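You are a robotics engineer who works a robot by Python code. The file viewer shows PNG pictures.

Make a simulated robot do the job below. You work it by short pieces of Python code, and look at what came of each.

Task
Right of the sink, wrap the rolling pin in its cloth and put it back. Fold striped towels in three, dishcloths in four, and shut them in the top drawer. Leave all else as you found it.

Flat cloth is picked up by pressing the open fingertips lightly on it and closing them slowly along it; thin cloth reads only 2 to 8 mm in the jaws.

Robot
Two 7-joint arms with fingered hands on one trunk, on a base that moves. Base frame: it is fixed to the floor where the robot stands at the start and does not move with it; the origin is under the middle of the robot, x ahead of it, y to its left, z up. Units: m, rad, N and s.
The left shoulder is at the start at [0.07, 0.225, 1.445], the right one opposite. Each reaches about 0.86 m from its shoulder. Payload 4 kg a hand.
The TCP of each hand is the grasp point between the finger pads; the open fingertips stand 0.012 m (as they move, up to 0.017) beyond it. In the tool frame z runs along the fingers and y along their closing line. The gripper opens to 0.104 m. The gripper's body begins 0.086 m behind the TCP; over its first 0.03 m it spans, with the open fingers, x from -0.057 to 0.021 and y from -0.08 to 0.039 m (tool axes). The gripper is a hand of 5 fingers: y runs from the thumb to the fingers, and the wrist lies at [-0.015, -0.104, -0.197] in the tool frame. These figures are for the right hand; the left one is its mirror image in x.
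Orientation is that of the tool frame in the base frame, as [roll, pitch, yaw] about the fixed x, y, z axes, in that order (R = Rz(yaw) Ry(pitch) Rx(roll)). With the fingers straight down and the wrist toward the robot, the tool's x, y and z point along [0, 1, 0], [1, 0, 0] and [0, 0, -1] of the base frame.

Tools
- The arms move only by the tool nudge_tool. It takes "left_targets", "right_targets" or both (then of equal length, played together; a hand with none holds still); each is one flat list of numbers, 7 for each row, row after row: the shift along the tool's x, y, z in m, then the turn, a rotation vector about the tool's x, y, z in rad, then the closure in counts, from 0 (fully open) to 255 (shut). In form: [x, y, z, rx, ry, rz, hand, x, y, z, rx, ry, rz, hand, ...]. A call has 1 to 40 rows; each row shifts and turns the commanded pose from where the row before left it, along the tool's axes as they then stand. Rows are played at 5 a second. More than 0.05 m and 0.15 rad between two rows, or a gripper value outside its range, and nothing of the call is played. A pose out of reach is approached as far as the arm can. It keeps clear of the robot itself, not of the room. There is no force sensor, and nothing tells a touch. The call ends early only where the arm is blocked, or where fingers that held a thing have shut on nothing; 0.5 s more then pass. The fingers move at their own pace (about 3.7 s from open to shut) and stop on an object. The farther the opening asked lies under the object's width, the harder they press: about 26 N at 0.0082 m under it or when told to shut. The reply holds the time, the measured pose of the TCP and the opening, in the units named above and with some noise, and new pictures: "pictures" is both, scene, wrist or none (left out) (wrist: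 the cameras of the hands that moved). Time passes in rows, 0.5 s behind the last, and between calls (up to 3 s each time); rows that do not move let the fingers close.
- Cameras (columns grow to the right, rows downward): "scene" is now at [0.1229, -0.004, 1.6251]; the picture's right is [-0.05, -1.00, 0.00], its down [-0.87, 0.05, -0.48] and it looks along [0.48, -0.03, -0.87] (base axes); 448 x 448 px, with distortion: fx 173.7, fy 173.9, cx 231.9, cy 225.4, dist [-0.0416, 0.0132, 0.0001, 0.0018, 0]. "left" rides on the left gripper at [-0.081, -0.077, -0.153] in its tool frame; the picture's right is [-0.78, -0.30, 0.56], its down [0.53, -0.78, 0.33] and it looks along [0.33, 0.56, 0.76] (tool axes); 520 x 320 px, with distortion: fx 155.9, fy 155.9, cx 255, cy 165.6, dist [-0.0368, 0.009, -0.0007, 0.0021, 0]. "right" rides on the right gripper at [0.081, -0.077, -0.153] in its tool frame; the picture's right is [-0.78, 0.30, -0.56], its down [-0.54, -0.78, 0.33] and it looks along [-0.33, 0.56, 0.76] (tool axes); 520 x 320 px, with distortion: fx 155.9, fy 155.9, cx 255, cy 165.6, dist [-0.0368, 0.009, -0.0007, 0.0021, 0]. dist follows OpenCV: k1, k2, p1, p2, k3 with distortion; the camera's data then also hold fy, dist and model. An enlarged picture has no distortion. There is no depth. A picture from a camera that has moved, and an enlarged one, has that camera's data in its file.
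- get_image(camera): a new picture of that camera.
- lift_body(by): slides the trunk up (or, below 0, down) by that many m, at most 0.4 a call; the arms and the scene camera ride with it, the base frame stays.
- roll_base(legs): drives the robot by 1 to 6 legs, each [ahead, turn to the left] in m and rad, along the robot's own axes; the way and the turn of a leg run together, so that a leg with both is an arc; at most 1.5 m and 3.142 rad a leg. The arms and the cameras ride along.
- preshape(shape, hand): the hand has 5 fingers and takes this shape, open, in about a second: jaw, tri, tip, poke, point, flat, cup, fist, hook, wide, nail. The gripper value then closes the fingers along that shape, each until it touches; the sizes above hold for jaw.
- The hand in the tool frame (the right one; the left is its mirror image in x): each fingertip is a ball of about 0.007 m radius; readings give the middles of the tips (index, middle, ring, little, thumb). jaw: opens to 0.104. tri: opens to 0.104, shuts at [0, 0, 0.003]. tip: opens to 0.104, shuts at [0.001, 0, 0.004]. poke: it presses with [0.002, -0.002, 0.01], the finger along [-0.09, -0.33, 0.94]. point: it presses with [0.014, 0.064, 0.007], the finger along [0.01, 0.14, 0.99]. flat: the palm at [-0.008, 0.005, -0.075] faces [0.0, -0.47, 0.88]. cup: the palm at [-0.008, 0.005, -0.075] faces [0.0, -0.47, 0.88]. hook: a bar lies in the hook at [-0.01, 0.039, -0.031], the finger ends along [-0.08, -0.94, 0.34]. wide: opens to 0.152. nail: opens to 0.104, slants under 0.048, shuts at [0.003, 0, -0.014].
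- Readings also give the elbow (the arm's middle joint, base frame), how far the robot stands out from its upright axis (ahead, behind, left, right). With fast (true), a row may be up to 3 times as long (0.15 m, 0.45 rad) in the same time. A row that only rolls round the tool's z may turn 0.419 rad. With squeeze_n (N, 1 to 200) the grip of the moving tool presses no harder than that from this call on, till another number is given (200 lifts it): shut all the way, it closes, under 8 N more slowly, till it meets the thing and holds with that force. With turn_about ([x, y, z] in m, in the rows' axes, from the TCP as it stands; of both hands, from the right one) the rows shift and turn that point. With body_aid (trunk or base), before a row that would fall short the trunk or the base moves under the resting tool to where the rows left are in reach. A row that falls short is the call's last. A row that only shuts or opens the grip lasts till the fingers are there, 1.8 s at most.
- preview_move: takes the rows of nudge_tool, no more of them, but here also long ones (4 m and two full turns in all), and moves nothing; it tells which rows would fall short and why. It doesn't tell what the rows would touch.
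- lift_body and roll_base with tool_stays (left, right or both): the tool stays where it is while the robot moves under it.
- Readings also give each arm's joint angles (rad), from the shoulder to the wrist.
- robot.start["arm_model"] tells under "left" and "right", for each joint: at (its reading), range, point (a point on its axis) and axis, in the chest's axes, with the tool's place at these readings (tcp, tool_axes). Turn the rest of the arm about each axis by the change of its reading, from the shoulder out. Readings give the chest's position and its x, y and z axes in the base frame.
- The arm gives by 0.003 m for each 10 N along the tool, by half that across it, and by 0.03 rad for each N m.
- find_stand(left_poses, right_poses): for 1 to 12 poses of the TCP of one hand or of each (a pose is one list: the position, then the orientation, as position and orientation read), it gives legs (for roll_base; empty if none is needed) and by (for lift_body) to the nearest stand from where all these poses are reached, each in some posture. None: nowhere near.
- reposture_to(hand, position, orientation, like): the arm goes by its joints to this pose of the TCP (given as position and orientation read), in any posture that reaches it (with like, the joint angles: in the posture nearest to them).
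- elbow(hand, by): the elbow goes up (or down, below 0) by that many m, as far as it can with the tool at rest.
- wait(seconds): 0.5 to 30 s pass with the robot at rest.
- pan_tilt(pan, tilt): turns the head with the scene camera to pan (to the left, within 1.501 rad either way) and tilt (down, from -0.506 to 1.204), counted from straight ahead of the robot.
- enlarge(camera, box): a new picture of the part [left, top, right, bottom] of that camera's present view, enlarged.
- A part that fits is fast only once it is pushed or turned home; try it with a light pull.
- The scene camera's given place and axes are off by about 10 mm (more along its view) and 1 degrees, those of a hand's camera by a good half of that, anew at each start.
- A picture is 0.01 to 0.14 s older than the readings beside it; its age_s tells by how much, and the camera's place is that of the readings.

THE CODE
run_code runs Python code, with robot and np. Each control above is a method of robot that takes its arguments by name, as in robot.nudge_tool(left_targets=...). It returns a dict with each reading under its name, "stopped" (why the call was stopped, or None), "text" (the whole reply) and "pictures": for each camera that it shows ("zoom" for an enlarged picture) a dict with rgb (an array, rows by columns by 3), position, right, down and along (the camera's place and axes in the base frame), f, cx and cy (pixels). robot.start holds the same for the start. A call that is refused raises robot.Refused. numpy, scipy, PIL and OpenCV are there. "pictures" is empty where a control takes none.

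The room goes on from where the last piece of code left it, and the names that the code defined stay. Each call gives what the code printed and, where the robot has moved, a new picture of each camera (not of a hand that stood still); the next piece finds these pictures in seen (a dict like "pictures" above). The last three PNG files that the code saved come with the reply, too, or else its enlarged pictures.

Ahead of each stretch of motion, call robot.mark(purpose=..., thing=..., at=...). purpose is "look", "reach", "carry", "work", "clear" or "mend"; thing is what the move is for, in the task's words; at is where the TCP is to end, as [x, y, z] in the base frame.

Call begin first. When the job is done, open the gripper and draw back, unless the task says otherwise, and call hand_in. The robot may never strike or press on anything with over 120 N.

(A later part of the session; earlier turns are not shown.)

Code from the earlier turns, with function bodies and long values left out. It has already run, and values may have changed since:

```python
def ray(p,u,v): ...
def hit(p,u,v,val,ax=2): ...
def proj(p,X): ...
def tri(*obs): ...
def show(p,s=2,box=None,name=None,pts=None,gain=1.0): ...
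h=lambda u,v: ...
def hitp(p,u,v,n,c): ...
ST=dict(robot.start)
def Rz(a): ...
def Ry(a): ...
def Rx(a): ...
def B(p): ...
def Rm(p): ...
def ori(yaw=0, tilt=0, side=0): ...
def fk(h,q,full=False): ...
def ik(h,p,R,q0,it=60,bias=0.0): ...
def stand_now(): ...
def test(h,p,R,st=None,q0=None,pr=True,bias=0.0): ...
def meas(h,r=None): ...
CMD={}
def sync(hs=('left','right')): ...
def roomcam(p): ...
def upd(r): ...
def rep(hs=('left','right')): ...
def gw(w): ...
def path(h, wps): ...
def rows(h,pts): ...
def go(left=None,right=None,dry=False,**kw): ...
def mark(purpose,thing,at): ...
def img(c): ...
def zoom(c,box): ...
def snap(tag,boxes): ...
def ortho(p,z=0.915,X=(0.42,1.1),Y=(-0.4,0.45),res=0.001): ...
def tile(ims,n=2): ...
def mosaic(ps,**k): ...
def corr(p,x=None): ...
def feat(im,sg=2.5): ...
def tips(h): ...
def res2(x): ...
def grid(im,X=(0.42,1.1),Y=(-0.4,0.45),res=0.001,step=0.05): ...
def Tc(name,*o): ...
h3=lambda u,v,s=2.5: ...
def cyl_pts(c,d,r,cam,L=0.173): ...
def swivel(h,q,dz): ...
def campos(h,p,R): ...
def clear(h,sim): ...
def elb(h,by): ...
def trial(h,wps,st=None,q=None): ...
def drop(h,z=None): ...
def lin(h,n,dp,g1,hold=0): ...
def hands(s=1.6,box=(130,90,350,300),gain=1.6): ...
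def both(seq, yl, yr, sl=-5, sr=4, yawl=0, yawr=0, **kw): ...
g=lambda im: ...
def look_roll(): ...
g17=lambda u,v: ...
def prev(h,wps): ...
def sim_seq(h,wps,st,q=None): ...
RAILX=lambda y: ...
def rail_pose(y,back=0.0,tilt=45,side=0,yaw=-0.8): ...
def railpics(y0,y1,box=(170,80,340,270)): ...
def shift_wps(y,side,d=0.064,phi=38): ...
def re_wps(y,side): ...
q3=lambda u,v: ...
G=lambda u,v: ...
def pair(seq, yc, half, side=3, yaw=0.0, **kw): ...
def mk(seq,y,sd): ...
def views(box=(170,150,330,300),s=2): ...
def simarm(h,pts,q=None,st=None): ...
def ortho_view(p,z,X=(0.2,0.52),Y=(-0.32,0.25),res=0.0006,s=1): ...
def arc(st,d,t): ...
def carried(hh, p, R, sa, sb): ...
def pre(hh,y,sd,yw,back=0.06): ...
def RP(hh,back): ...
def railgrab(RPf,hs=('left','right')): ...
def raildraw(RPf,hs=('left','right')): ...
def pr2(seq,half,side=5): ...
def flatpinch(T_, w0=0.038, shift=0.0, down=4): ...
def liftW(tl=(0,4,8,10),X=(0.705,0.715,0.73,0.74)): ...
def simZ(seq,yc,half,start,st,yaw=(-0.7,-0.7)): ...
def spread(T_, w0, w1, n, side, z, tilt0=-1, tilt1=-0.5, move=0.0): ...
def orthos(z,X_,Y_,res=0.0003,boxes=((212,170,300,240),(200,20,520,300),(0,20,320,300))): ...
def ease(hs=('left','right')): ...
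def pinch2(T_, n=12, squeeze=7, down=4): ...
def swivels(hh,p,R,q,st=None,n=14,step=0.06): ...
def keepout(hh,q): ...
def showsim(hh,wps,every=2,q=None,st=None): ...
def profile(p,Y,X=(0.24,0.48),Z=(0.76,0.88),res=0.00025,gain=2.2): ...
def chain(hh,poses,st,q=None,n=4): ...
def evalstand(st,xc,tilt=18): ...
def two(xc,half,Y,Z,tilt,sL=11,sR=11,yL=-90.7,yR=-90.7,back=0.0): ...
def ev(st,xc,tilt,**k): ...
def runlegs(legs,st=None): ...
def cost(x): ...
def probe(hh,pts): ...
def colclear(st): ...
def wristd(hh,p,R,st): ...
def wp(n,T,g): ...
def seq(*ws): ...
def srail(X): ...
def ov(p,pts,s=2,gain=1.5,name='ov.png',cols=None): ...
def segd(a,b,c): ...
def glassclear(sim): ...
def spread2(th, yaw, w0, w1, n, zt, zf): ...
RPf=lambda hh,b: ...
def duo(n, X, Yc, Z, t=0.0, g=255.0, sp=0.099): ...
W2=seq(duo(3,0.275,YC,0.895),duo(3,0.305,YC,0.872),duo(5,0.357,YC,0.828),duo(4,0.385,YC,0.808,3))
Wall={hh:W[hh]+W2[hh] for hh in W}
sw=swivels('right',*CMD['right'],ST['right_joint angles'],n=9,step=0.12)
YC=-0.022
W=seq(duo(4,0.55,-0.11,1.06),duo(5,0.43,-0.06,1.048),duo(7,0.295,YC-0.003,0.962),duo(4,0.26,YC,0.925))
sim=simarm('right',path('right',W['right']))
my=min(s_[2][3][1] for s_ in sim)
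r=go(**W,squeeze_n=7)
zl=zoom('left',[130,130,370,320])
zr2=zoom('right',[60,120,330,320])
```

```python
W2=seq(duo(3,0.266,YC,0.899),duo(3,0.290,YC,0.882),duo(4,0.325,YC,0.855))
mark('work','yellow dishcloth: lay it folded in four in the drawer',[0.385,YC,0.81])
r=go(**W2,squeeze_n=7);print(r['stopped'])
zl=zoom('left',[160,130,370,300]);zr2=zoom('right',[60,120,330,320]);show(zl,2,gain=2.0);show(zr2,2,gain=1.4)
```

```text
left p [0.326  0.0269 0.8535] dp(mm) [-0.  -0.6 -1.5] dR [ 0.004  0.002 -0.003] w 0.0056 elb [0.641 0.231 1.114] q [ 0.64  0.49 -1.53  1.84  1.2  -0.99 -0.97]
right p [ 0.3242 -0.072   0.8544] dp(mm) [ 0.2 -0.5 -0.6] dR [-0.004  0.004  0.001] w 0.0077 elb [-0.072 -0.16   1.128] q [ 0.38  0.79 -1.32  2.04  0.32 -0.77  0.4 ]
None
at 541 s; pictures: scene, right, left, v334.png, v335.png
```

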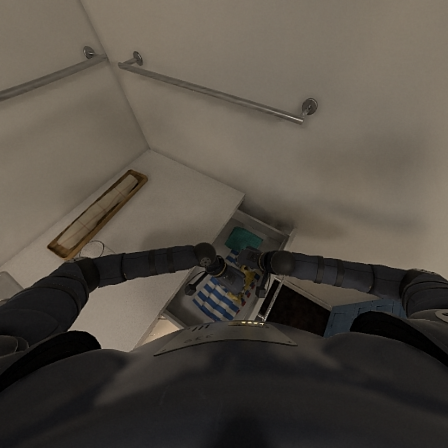

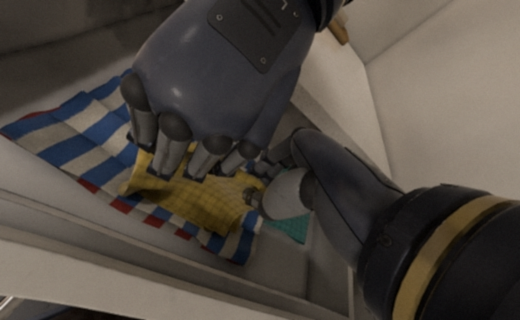

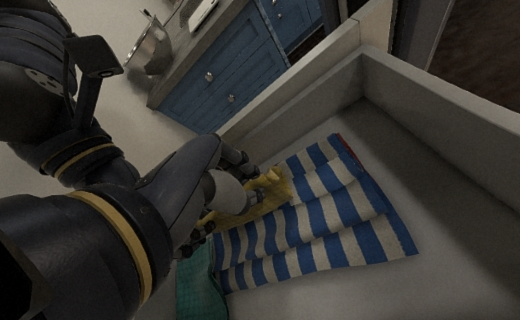

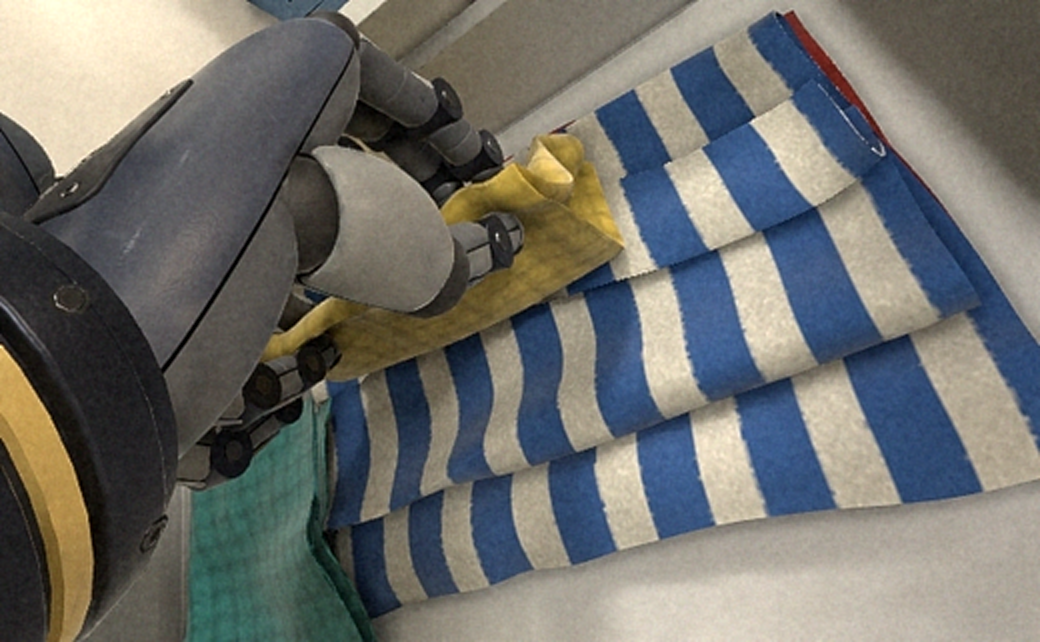

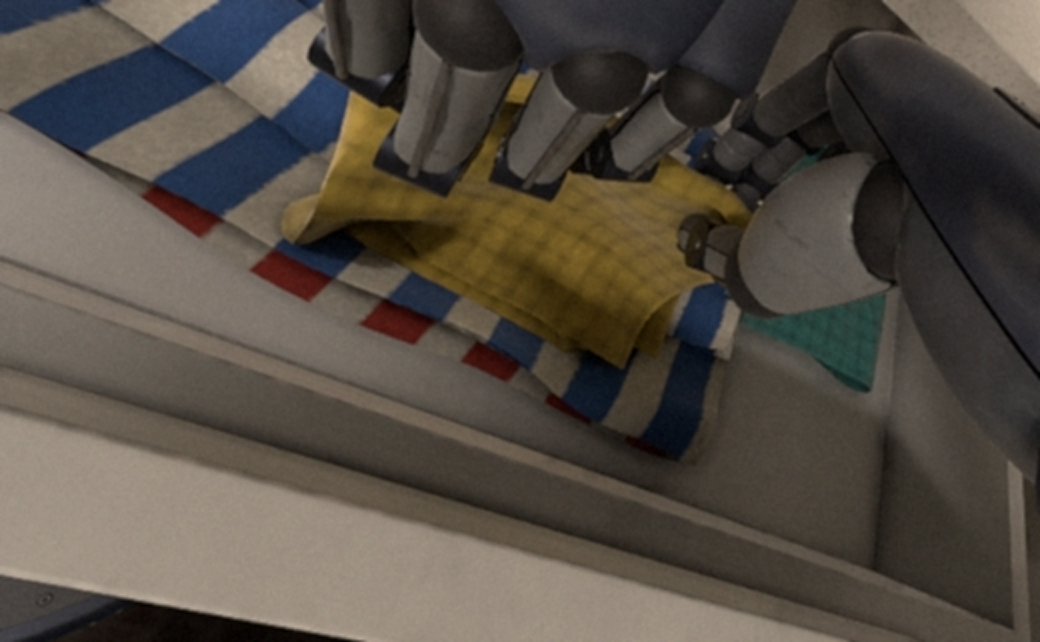

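```python
W3=seq(duo(4,0.366,YC,0.828,1),duo(4,0.394,YC,0.812,4))
r=go(**W3,squeeze_n=7);print(r['stopped'])
za=zoom('left',[160,130,370,300]);zb=zoom('right',[30,120,330,320]);show(za,2,gain=2.0);show(zb,2,gain=1.4)
```

```text
left p [0.3948 0.0268 0.8109] dp(mm) [-0.2 -0.7 -1.1] dR [-0.002  0.     0.003] w 0.0056 elb [0.656 0.248 1.123] q [ 0.64  0.57 -1.53  1.72  1.25 -0.96 -1.15]
right p [ 0.393  -0.0725  0.8115] dp(mm) [ 0.  -1.  -0.5] dR [-0.003  0.     0.001] w 0.0077 elb [-0.016 -0.143  1.092] q [ 0.39  0.58 -1.32  1.77  0.29 -0.64  0.37]
None
at 544 s; pictures: scene, right, left, v336.png, v337.png
```

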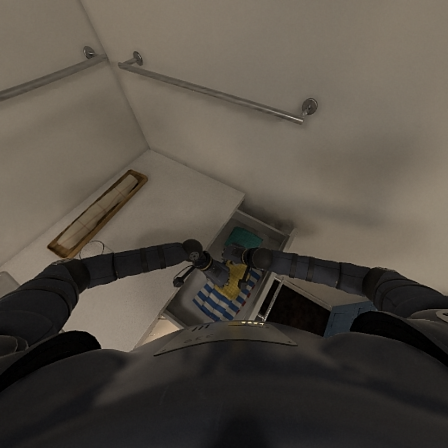

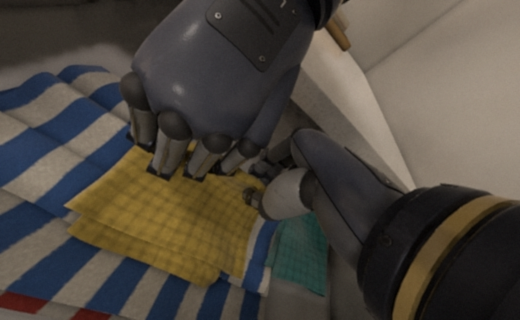

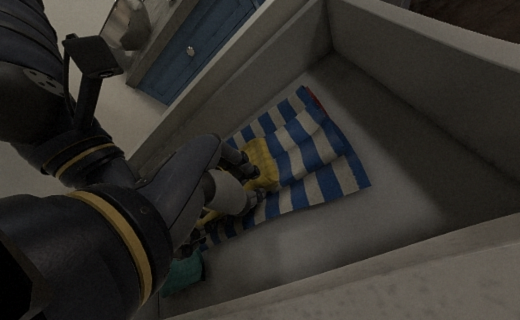

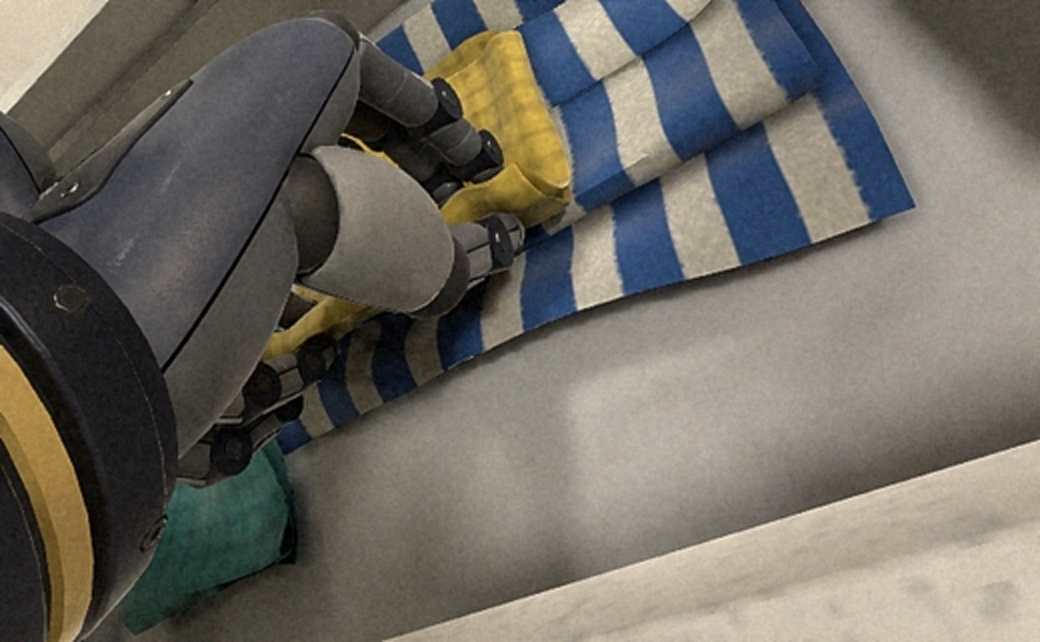

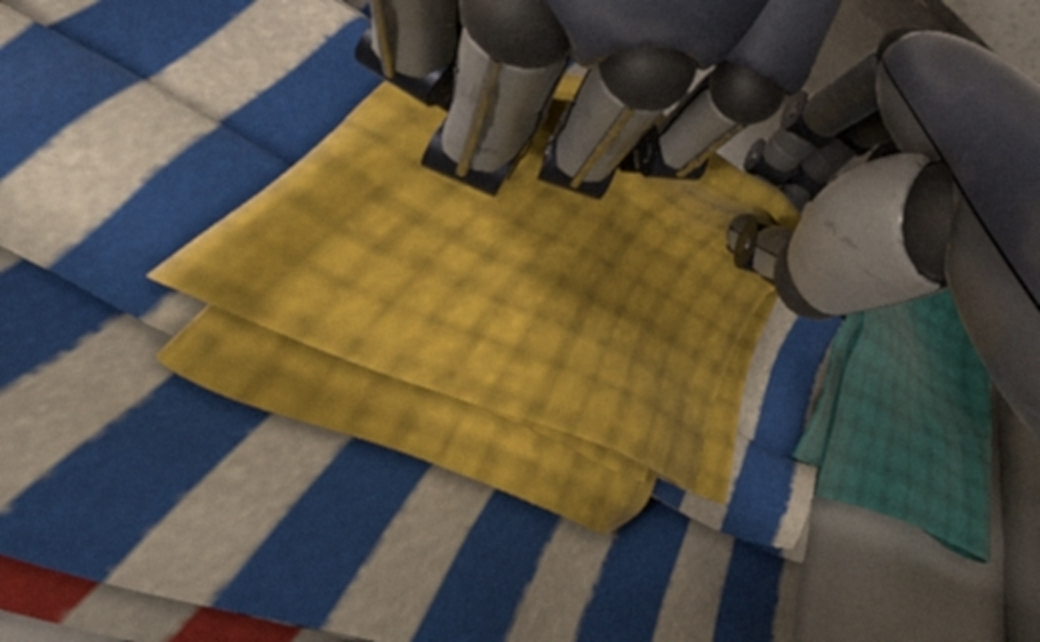

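```python
W4=seq(duo(3,0.397,YC,0.813,5,gw(0.016)),duo(3,0.402,YC,0.822,6,gw(0.026)),duo(3,0.402,YC,0.85,6,gw(0.03),sp=0.102),duo(4,0.395,YC,0.94,3,gw(0.04),sp=0.12))
W4['left']+=[(7,[0.56,0.03,1.06],ori(-150,5,0),gw(0.06))]
W4['right']+=[(7,[0.27,-0.15,0.98],ori(-5,18,0),gw(0.04))]
go(**W4,dry=True)
sim=simarm('left',path('left',W4['left']));print(glassclear(sim))
sim=simarm('right',path('right',W4['right']));my=min(s_[2][3][1] for s_ in sim);print(my,max(s_[0][3] for s_ in sim),min(s_[2][3][0] for s_ in sim))
print('blue cabinet edge',hit(corr(img('scene')),330,306,0.88,2))
```

```text
left wall 0.324 rail 0.300 ikerr 0.000 end elbow [0.735  0.3811 1.2717] q [ 0.86  1.2  -1.11  2.11  1.84 -1.03 -0.97] min|q6| 0.96
right wall 0.108 rail 0.207 ikerr 0.000 end elbow [-0.1799 -0.1623  1.2486] q [ 0.26  1.28 -1.06  2.3   0.33 -0.32  0.55] min|q6| 0.32
cam gap 0.18475287680452196
left rows 20 step 0.041 turn 0.114
right rows 20 step 0.030 turn 0.059
every row is in reach
0.09039212004425552
-0.18829258356401363 2.3021859183783007 -0.1798571060535927
blue cabinet edge [ 0.0008 -0.1001  0.88  ]
at 544 s; pictures: scene
```

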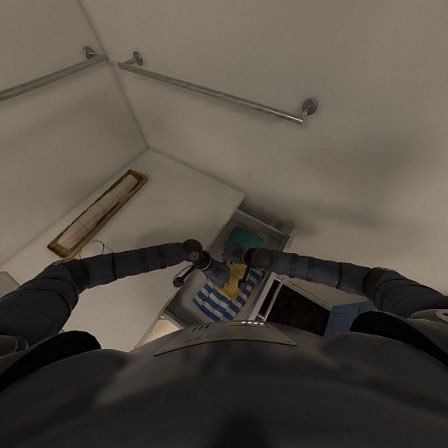

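```python
mark('clear','yellow dishcloth in the drawer',[0.27,-0.15,0.98])
r=go(**W4);print(r['stopped'])
zs=zoom('scene',[180,215,300,335]);show(zs,2,gain=1.8)
zb=zoom('right',[0,100,300,320]);show(zb,2,gain=1.4)
za=img('left');show(za,2,gain=1.8)
```

```text
left p [0.5602 0.029  1.0593] dp(mm) [ 0.2 -1.  -0.7] dR [ 0.001 -0.005  0.003] w 0.0586 elb [0.735 0.38  1.27 ] q [ 0.85  1.19 -1.11  2.12  1.82 -1.03 -0.96]
right p [ 0.2701 -0.1496  0.9802] dp(mm) [0.1 0.4 0.2] dR [-0.003  0.004  0.   ] w 0.0391 elb [-0.18  -0.162  1.248] q [ 0.25  1.28 -1.05  2.3   0.33 -0.34  0.55]
None
at 548 s; pictures: scene, right, left, v338.png, v339.png, v340.png
```

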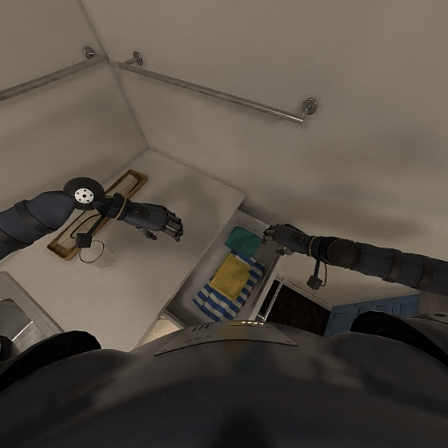

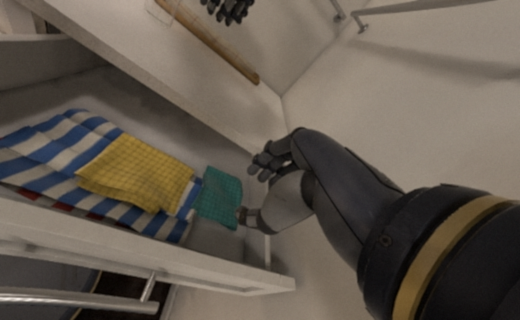

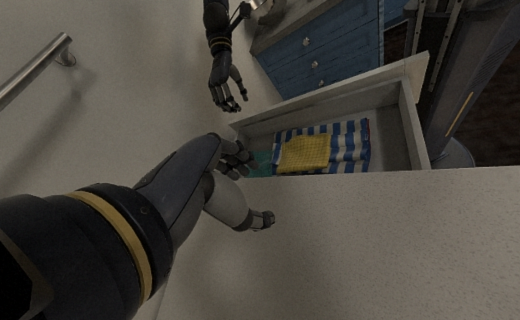

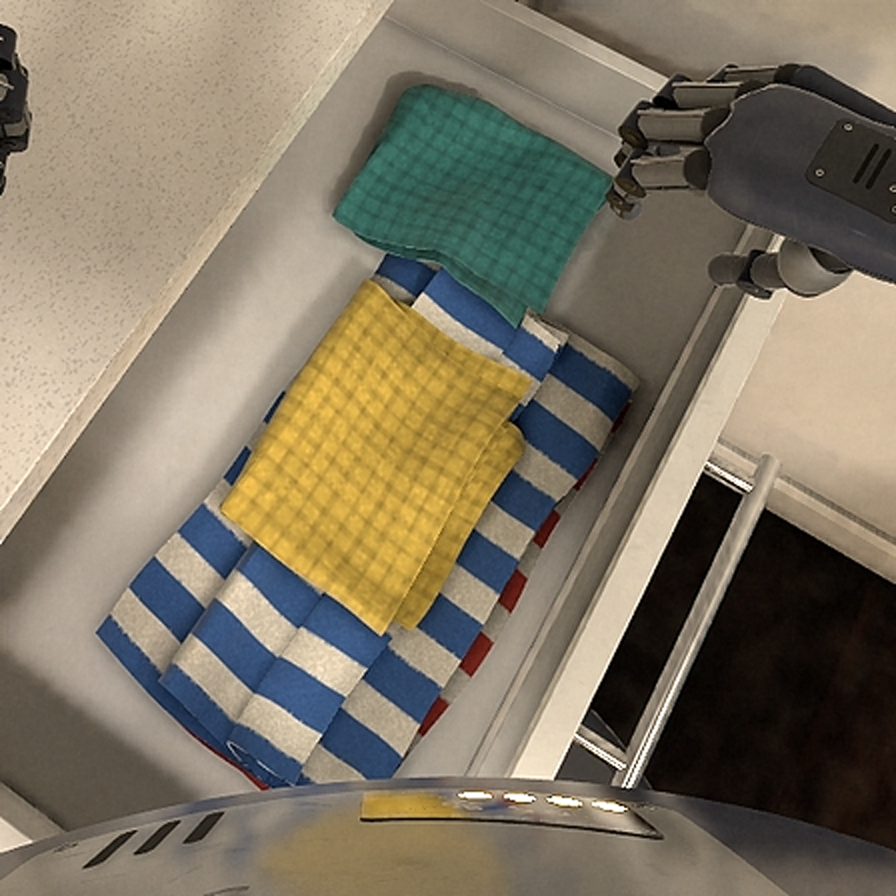

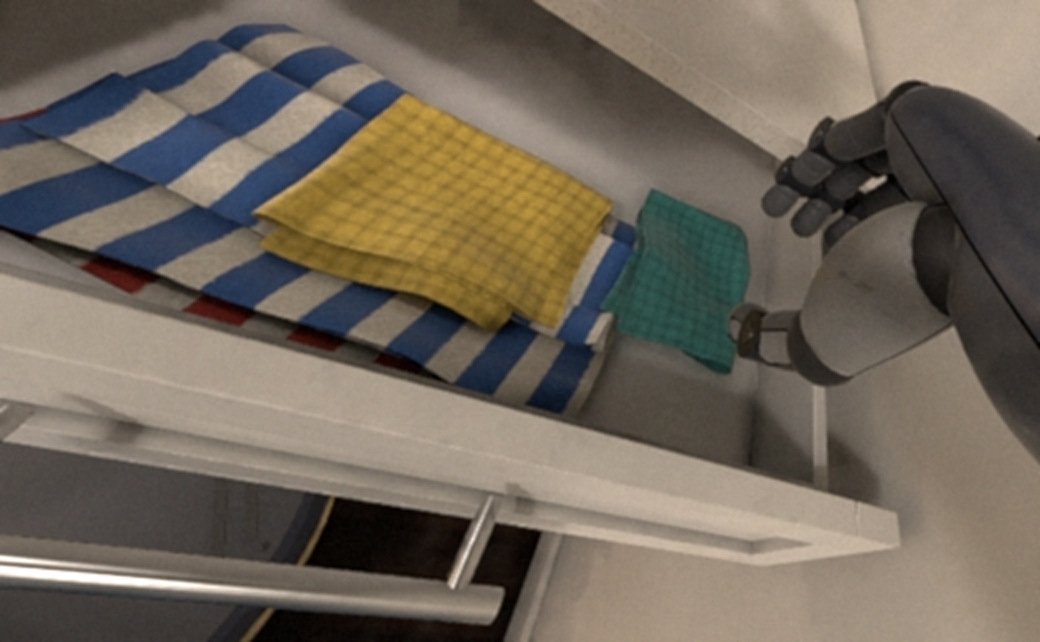

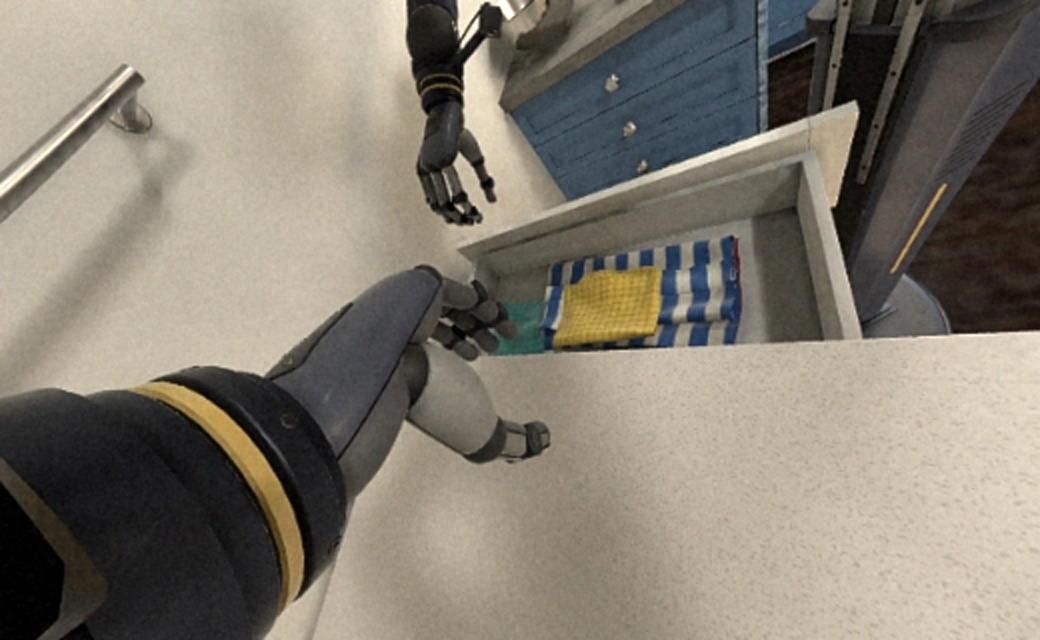

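```python
Tc('bar right end',(zs,*h(771,460)),(zb,*h(500,605)))
Tc('post right foot',(zs,*h(707,466)),(zb,*h(491,498)))
print('bar',hit(corr(zs),*h(632,782),0.807,2),hit(corr(zb),*h(5,560),0.807,2),hit(corr(zb),*h(490,604),0.807,2))
for nm,a,b in [('y top rear closed',(385,633),(254,214)),('y bot rear closed',(412,631),(261,243)),('y top rear hem',(531,378),(557,330)),('y front closed',(222,510),(406,95)),('y front hem',(372,279),(612,203))]:
    Tc(nm,(zs,*h(*a)),(zb,*h(*b)))
sc=img('scene');print('blue cabinet foot',hit(corr(sc),330,306,0.0,2),hit(corr(za),*h(570,200),0.0,2),Tc('its top corner',(za,*h(503,105)),(sc,420,294)))
Rh=ori(-0.7,58,0)
W=dict(right=[(7,[0.15,-0.09,0.94],ori(-1,42,0),gw(0.04)),(5,[0.122,-0.035,0.845],Rh,gw(0.036)),(4,[0.171,-0.028,0.805],Rh,gw(0.034)),(16,[0.49,-0.028,0.805],Rh,gw(0.034))])
go(**W,dry=True)
sim=simarm('right',path('right',W['right']))
for s_ in sim[::3]: print(s_[3].round(3),s_[2][3].round(3),s_[2][5].round(3),s_[0].round(2),round(s_[1],3))
```

```text
bar right end [ 0.168  -0.1354  0.7991] [0.0007, 0.0007]
post right foot [ 0.2011 -0.1071  0.8249] [0.0009, 0.0009]
bar [0.1671 0.0501 0.807 ] [0.1687 0.0165 0.807 ] [ 0.1675 -0.1286  0.807 ]
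y top rear closed [0.3089 0.0545 0.7886] [0.0012, 0.0012]
y bot rear closed [0.2978 0.045  0.7823] [0.0003, 0.0003]
y top rear hem [ 0.3078 -0.1125  0.7771] [0.0013, 0.0013]
y front closed [0.4185 0.0487 0.8014] [0.0012, 0.0012]
y front hem [ 0.419  -0.11    0.7942] [0.0026, 0.0026]
its top corner [-0.2916 -0.3283  0.8553] [0.0051, 0.0051]
blue cabinet foot [-0.3615 -0.3858  0.    ] [-0.8303 -0.6057  0.    ] [-0.2916 -0.3283  0.8553]
right wall 0.138 rail 0.243 ikerr 0.000 end elbow [ 0.0531 -0.0691  1.0441] q [ 0.29  0.26 -1.45  1.    0.68  0.85 -0.18] min|q6| 0.03
right rows 32 step 0.027 turn 0.081
every row is in reach
[ 0.264 -0.148  0.979] [-0.185 -0.158  1.252] [ 0.101 -0.149  1.132] [ 0.2   1.29 -1.02  2.3   0.28 -0.28  0.58] 0.0
[ 0.205 -0.123  0.965] [-0.237 -0.075  1.255] [ 0.017 -0.13   1.085] [-0.76  1.22 -0.21  2.21 -0.14  0.16  0.74] 0.0
[ 0.15 -0.09  0.94] [-0.252  0.007  1.236] [-0.06  -0.101  1.017] [-0.98  0.98 -0.06  1.98 -0.17  0.66  0.55] 0.0
[ 0.128 -0.052  0.883] [-0.222  0.05   1.174] [-0.093 -0.064  0.915] [-0.81  0.77 -0.23  1.6  -0.22  1.09  0.42] 0.0
[ 0.127 -0.032  0.831] [-0.185  0.06   1.126] [-0.096 -0.044  0.847] [-0.64  0.63 -0.33  1.29 -0.27  1.3   0.36] 0.0
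[ 0.171 -0.028  0.805] [-0.153  0.061  1.097] [-0.052 -0.04   0.821] [-0.53  0.54 -0.39  1.2  -0.32  1.26  0.36] 0.0
[ 0.229 -0.028  0.805] [-0.13   0.062  1.081] [ 0.006 -0.04   0.821] [-0.47  0.47 -0.43  1.25 -0.36  1.13  0.38] 0.0
[ 0.306 -0.028  0.805] [-0.091  0.06   1.058] [ 0.083 -0.04   0.821] [-0.37  0.37 -0.5   1.26 -0.41  0.99  0.4 ] 0.0
[ 0.385 -0.028  0.805] [-0.039  0.055  1.037] [ 0.163 -0.04   0.821] [-0.24  0.25 -0.56  1.2  -0.45  0.88  0.41] 0.0
[ 0.451 -0.028  0.805] [0.003 0.01  1.029] [ 0.228 -0.04   0.821] [-0.04  0.24 -0.85  1.1  -0.11  0.78  0.21] 0.0
[ 0.487 -0.028  0.805] [ 0.044 -0.053  1.039] [ 0.265 -0.04   0.821] [ 0.22  0.26 -1.31  1.01  0.51  0.81 -0.11] 0.0
at 548 s; pictures: scene
```

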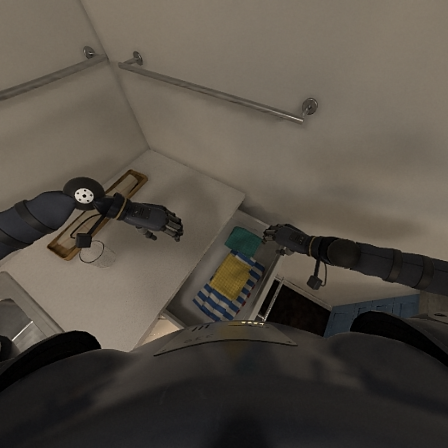

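```python
Rh=ori(-0.7,50,0);PH=np.array([0.1705,-0.030,0.8045])
W=dict(right=[(6,[0.175,-0.085,0.925],ori(-8,28,0),gw(0.04)),(5,PH-0.052*Rh[:,2]+[0,-0.002,0],ori(-2,46,0),gw(0.038))])
sim=simarm('right',path('right',W['right']+[(4,PH,Rh,gw(0.034))]));mx=min(s_[2][3][0] for s_ in sim);print(mx,clear('right',sim))
go(**W,dry=True)
assert mx>-0.235
mark('reach','top drawer handle',list(PH))
r=go(**W);print(r['stopped']);print(tips('right'))
zb=zoom('right',[60,110,330,320])
ov(zb,[[0.168,y,0.807] for y in (-0.13,-0.08,-0.03,0.02,0.06)]+list(tips('right')),gain=1.4,name='ovr.png',cols=['red']*5+['yellow']*5)
zs=zoom('scene',[235,250,335,335])
ov(zs,[[0.168,y,0.807] for y in (-0.13,-0.08,-0.03,0.02,0.06)]+list(tips('right')),gain=1.6,name='ovs.png',cols=['red']*5+['yellow']*5)
```

```text
-0.2495171533714296 (np.float64(0.13879723329375135), np.float64(0.24422097622692096), np.float64(0.00019244540898386605))
right wall 0.139 rail 0.244 ikerr 0.000 end elbow [-0.2062  0.0885  1.1555] q [-0.82  0.63 -0.16  1.57 -0.44  0.98  0.51] min|q6| 0.05
right rows 11 step 0.029 turn 0.089
every row is in reach
Traceback (most recent call last):
  File "code259", line 5, in <module>
    assert mx>-0.235
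           ^^^^^^^^^
AssertionError
at 548 s; pictures: scene
```

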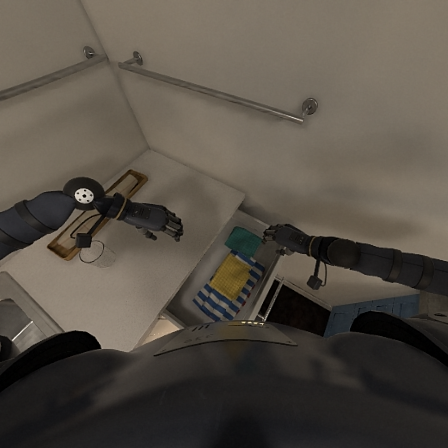

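```python
mark('reach','top drawer handle',list(PH))
r=go(**W);print(r['stopped']);print(tips('right'))
zb=zoom('right',[60,110,330,320])
ov(zb,[[0.168,y,0.807] for y in (-0.13,-0.08,-0.03,0.02,0.06)]+list(tips('right')),gain=1.4,name='ovr.png',cols=['red']*5+['yellow']*5)
zs=zoom('scene',[235,250,335,335])
ov(zs,[[0.168,y,0.807] for y in (-0.13,-0.08,-0.03,0.02,0.06)]+list(tips('right')),gain=1.6,name='ovs.png',cols=['red']*5+['yellow']*5)
```

```text
right p [ 0.1308 -0.0324  0.838 ] dp(mm) [ 0.1 -0.9  0.1] dR [-0.006 -0.006 -0.001] w 0.0381 elb [-0.203  0.095  1.153] q [-0.82  0.6  -0.14  1.56 -0.48  1.    0.52]
None
[[ 0.152  -0.0267  0.8546]
 [ 0.1524 -0.0454  0.8549]
 [ 0.148  -0.0614  0.8579]
 [ 0.14   -0.0754  0.8678]
 [ 0.1147 -0.0312  0.8159]]
at 551 s; pictures: scene, right, ovr.png, ovs.png
```

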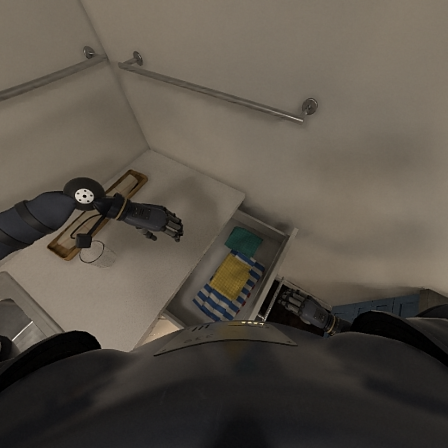

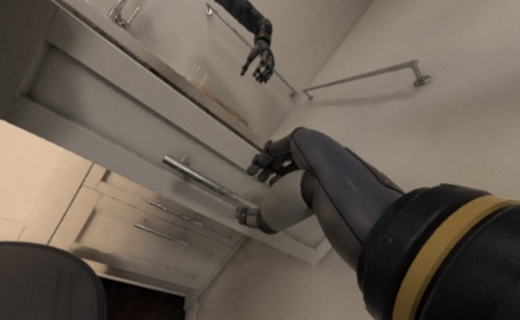

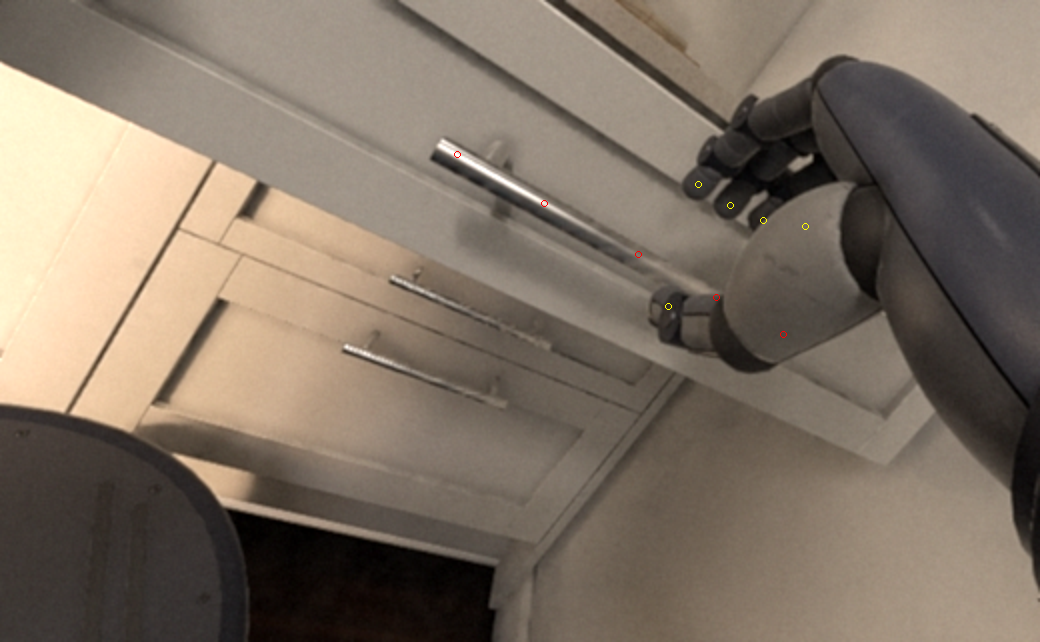

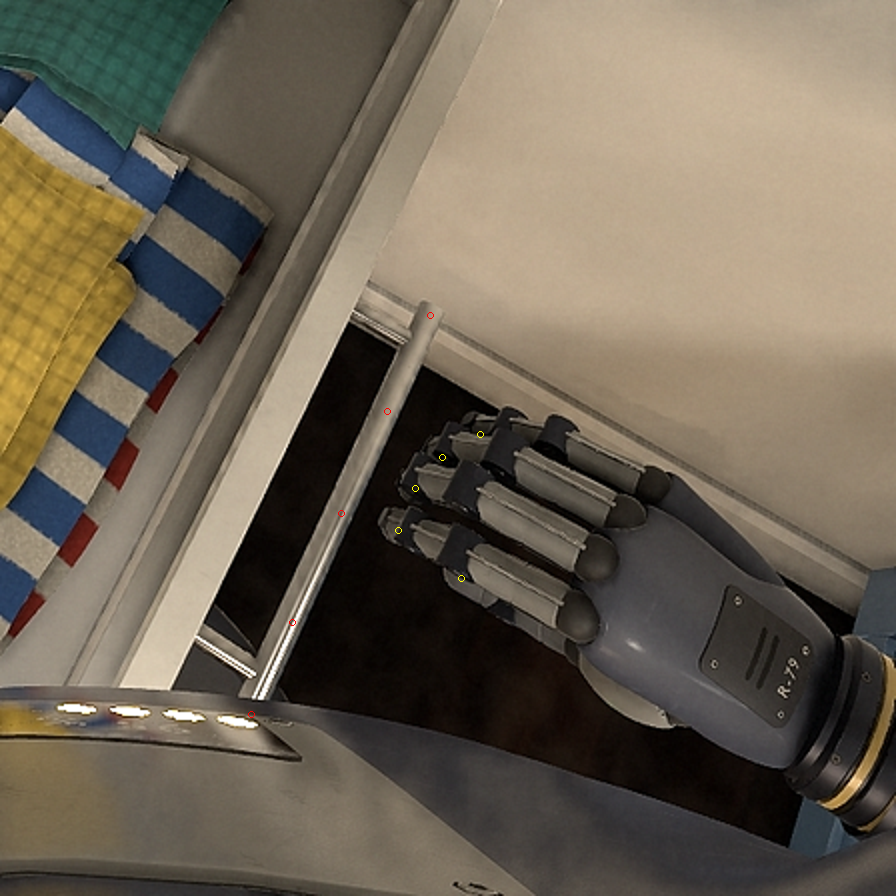

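```python
r=go(right=[(4,PH+[0,0,0.0005],Rh,gw(0.028)),(4,PH+[0,0,0.0005],Rh,gw(0.008)),(2,PH+[0,0,0.0005],Rh,255.)],squeeze_n=20);print(r['stopped'],ST['right_width'])
assert 0.007<ST['right_width']<0.02
PE=np.array([0.472,-0.0336,0.805])
sim=simarm('right',path('right',[(18,PE,Rh,255.)]));print(clear('right',sim))
mark('work','top drawer: push it shut',[0.49,-0.034,0.805])
r=go(right=[(18,PE,Rh,255.)],squeeze_n=20);print(r['stopped'])
zb=img('right');show(zb,2,gain=1.3)
zs=zoom('scene',[130,170,290,330]);show(zs,2,gain=1.6)
```

```text
right p [ 0.1707 -0.031   0.8035] dp(mm) [ 0.2 -1.  -1.5] dR [0.    0.    0.003] w 0.009 elb [-0.163  0.084  1.109] q [-0.63  0.51 -0.24  1.37 -0.51  1.08  0.5 ]
None 0.009
(np.float64(0.2633219377268654), np.float64(0.36301220136064016), np.float64(0.00019612361793487838))
right p [ 0.4695 -0.034   0.8017] dp(mm) [-2.5 -0.4 -3.3] dR [0.    0.004 0.001] w 0.0081 elb [0.016 0.055 1.026] q [-0.14  0.11 -0.56  1.21 -0.71  0.61  0.61]
None
at 559 s; pictures: scene, right, v341.png, v342.png
```

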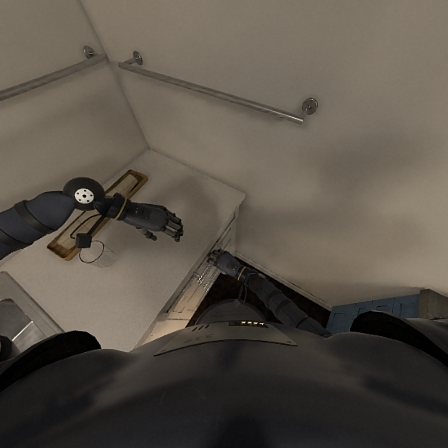

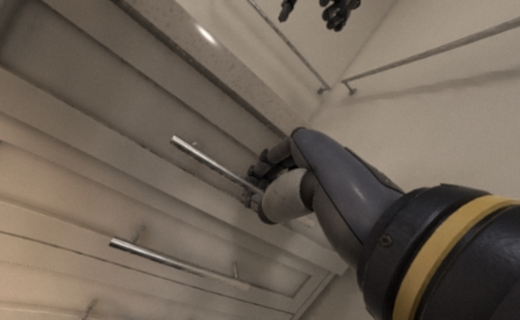

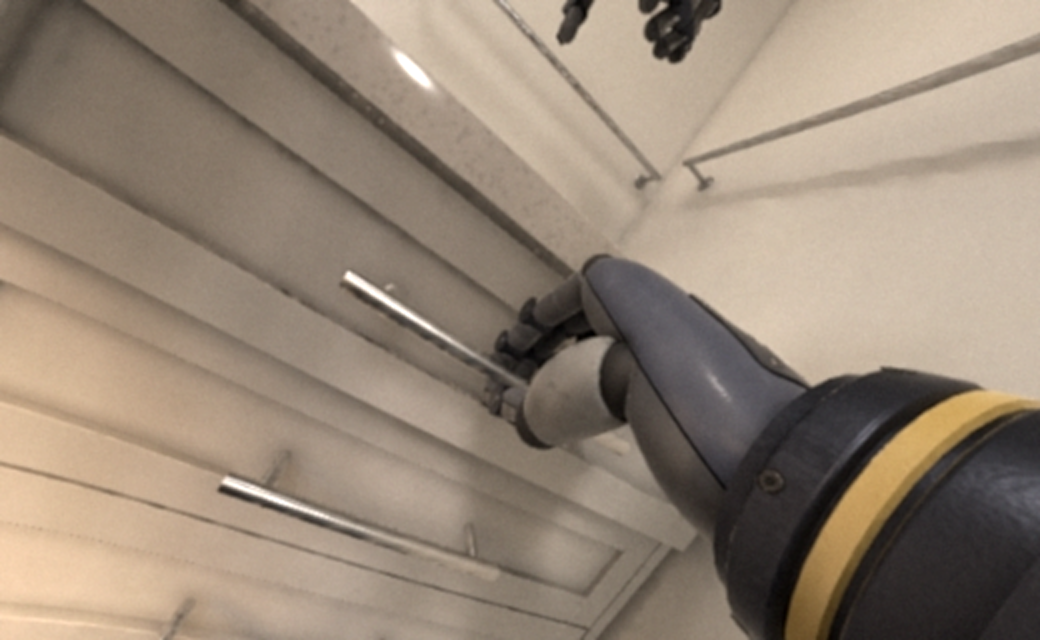

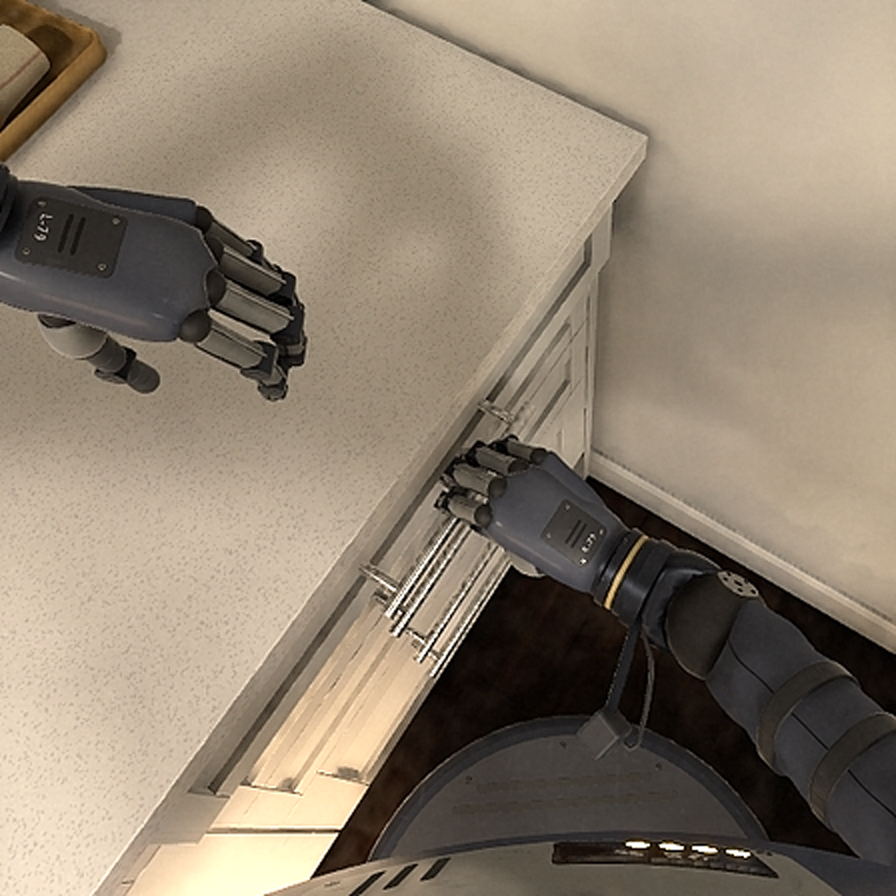

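```python
print(hit(corr(zs),*h(378,601),0.807,2))
r=go(right=[(6,[0.492,-0.034,0.8035],Rh,255.)],squeeze_n=20);print(r['stopped'])
zs=zoom('scene',[150,235,240,325]);show(zs,2,gain=1.6)
zb=zoom('right',[230,200,400,320]);show(zb,2,gain=1.4)
```

```text
[0.4767 0.0572 0.807 ]
right p [ 0.492  -0.0342  0.8013] dp(mm) [-0.  -0.2 -2.2] dR [-0.002  0.003  0.   ] w 0.0077 elb [0.037 0.052 1.024] q [-0.1   0.07 -0.57  1.16 -0.72  0.6   0.6 ]
None
at 560 s; pictures: scene, right, v343.png, v344.png
```

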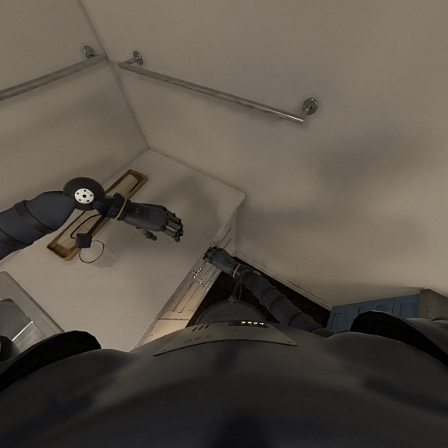

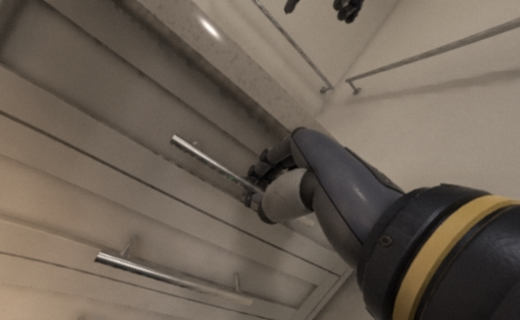

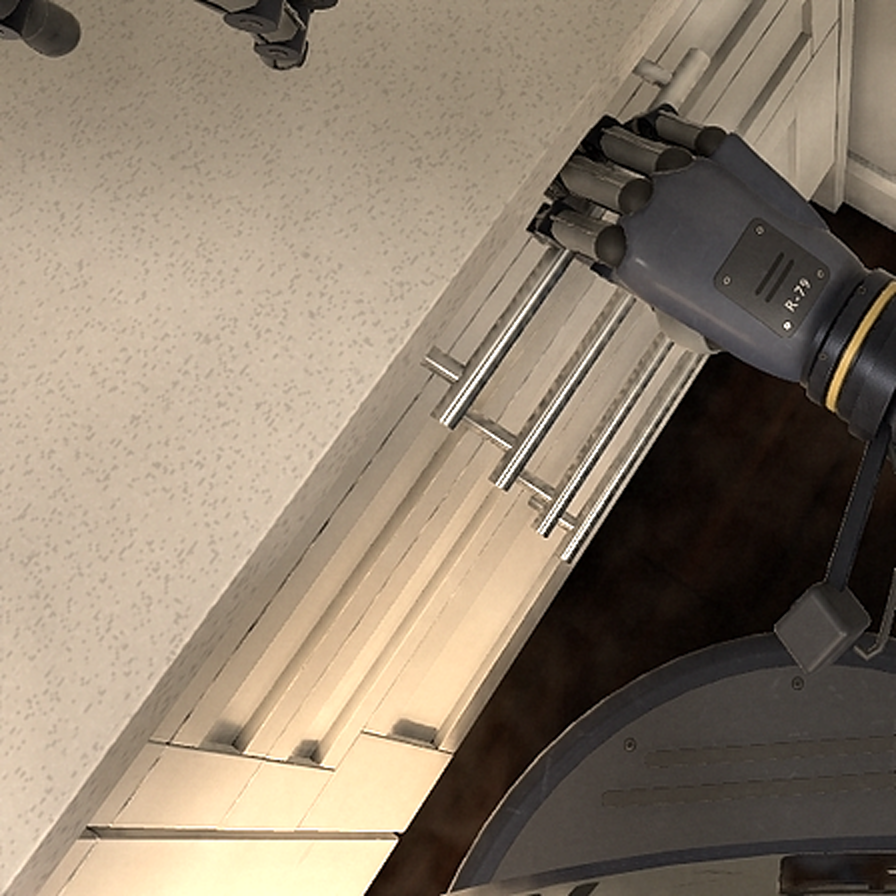

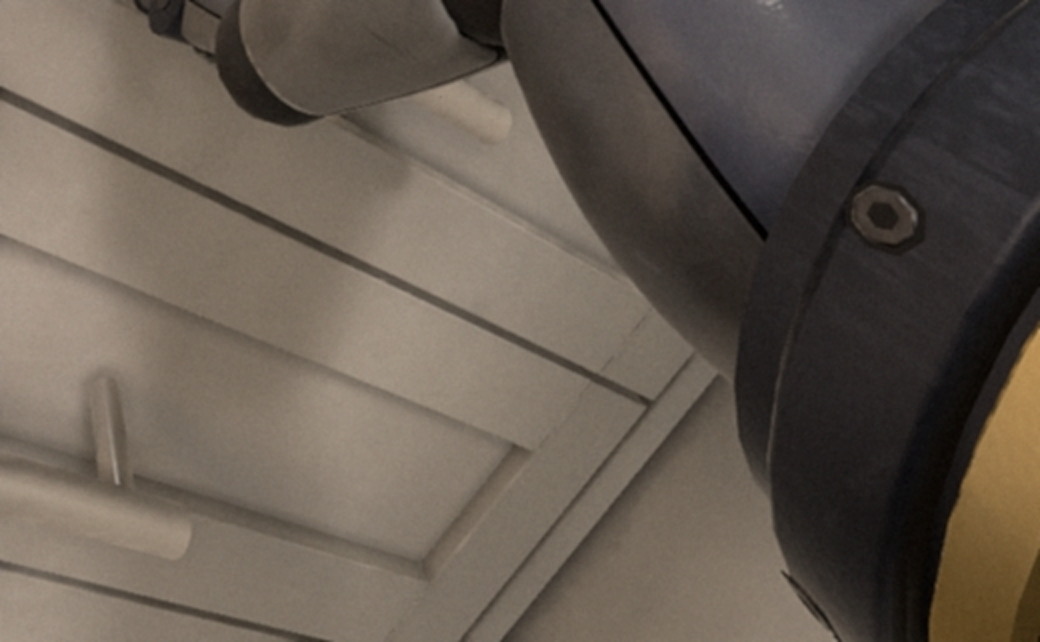

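```python
r=go(right=[(2,[0.4945,-0.034,0.803],Rh,255.)],squeeze_n=20);print(r['stopped'])
zq=zoom('right',[230,200,400,320]);show(zq,1,gain=1.4)
pc=np.array([0.4895,-0.034,0.804])
W=dict(right=[(2,[0.492,-0.034,0.803],Rh,gw(0.014)),(3,pc,Rh,gw(0.028)),(4,pc-0.06*Rh[:,2],Rh,gw(0.045)),(8,[0.36,-0.08,0.97],ori(-25,28,0),gw(0.10))],
       left=[(9,*CMD['left'],gw(0.08)),(8,[0.54,0.05,1.10],ori(-125,8,0),gw(0.10))])
go(**W,dry=True)
sim=simarm('left',path('left',W['left']));print(glassclear(sim))
```

```text
right p [ 0.4925 -0.0342  0.8012] dp(mm) [-2.  -0.2 -1.8] dR [-0.005  0.003  0.003] w 0.0077 elb [0.038 0.052 1.024] q [-0.1   0.07 -0.57  1.15 -0.72  0.6   0.6 ]
None
left wall 0.337 rail 0.307 ikerr 0.000 end elbow [0.7217 0.4423 1.3183] q [ 0.82  1.44 -1.09  2.42  1.57 -0.71 -0.37] min|q6| 0.71
right wall 0.239 rail 0.293 ikerr 0.000 end elbow [-0.0849  0.1335  1.0674] q [-0.54  0.22 -0.42  2.31  0.07 -0.59 -0.12] min|q6| 0.07
cam gap 0.3369905016791738
left rows 17 step 0.009 turn 0.081
right rows 17 step 0.027 turn 0.105
every row is in reach
0.19582747187337612
at 561 s; pictures: scene, v345.png
```

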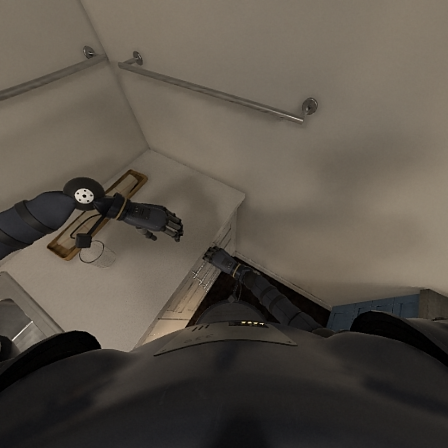

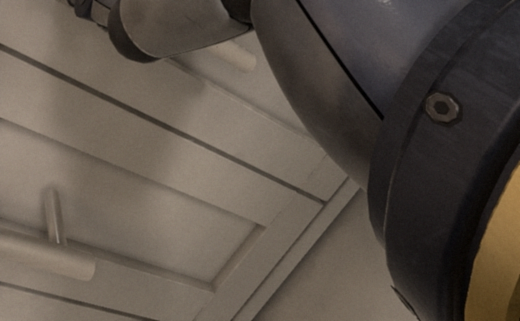

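```python
pc=np.array([0.4912,-0.034,0.8035])
mark('clear','top drawer handle',[0.36,-0.08,0.95])
r=go(right=[(2,[0.493,-0.034,0.803],Rh,gw(0.015)),(3,pc,Rh,gw(0.026)),(2,pc-0.018*Rh[:,2],Rh,gw(0.032)),(3,pc-0.065*Rh[:,2],Rh,gw(0.05)),(8,[0.36,-0.08,0.95],ori(-20,32,0),gw(0.10))]);print(r['stopped'])
zs=zoom('scene',[130,185,270,325]);show(zs,2,gain=1.6)
zp=zoom('scene',[35,160,160,285]);show(zp,2,gain=1.6)
zb=img('right');show(zb,2,gain=1.3)
```

```text
right p [ 0.3608 -0.0801  0.9491] dp(mm) [ 0.8 -0.1 -0.9] dR [-0.003 -0.002  0.006] w 0.0983 elb [-0.135 -0.038  1.097] q [-0.2   0.71 -0.86  2.2  -0.59 -0.49  0.94]
None
at 566 s; pictures: scene, right, v346.png, v347.png, v348.png
```

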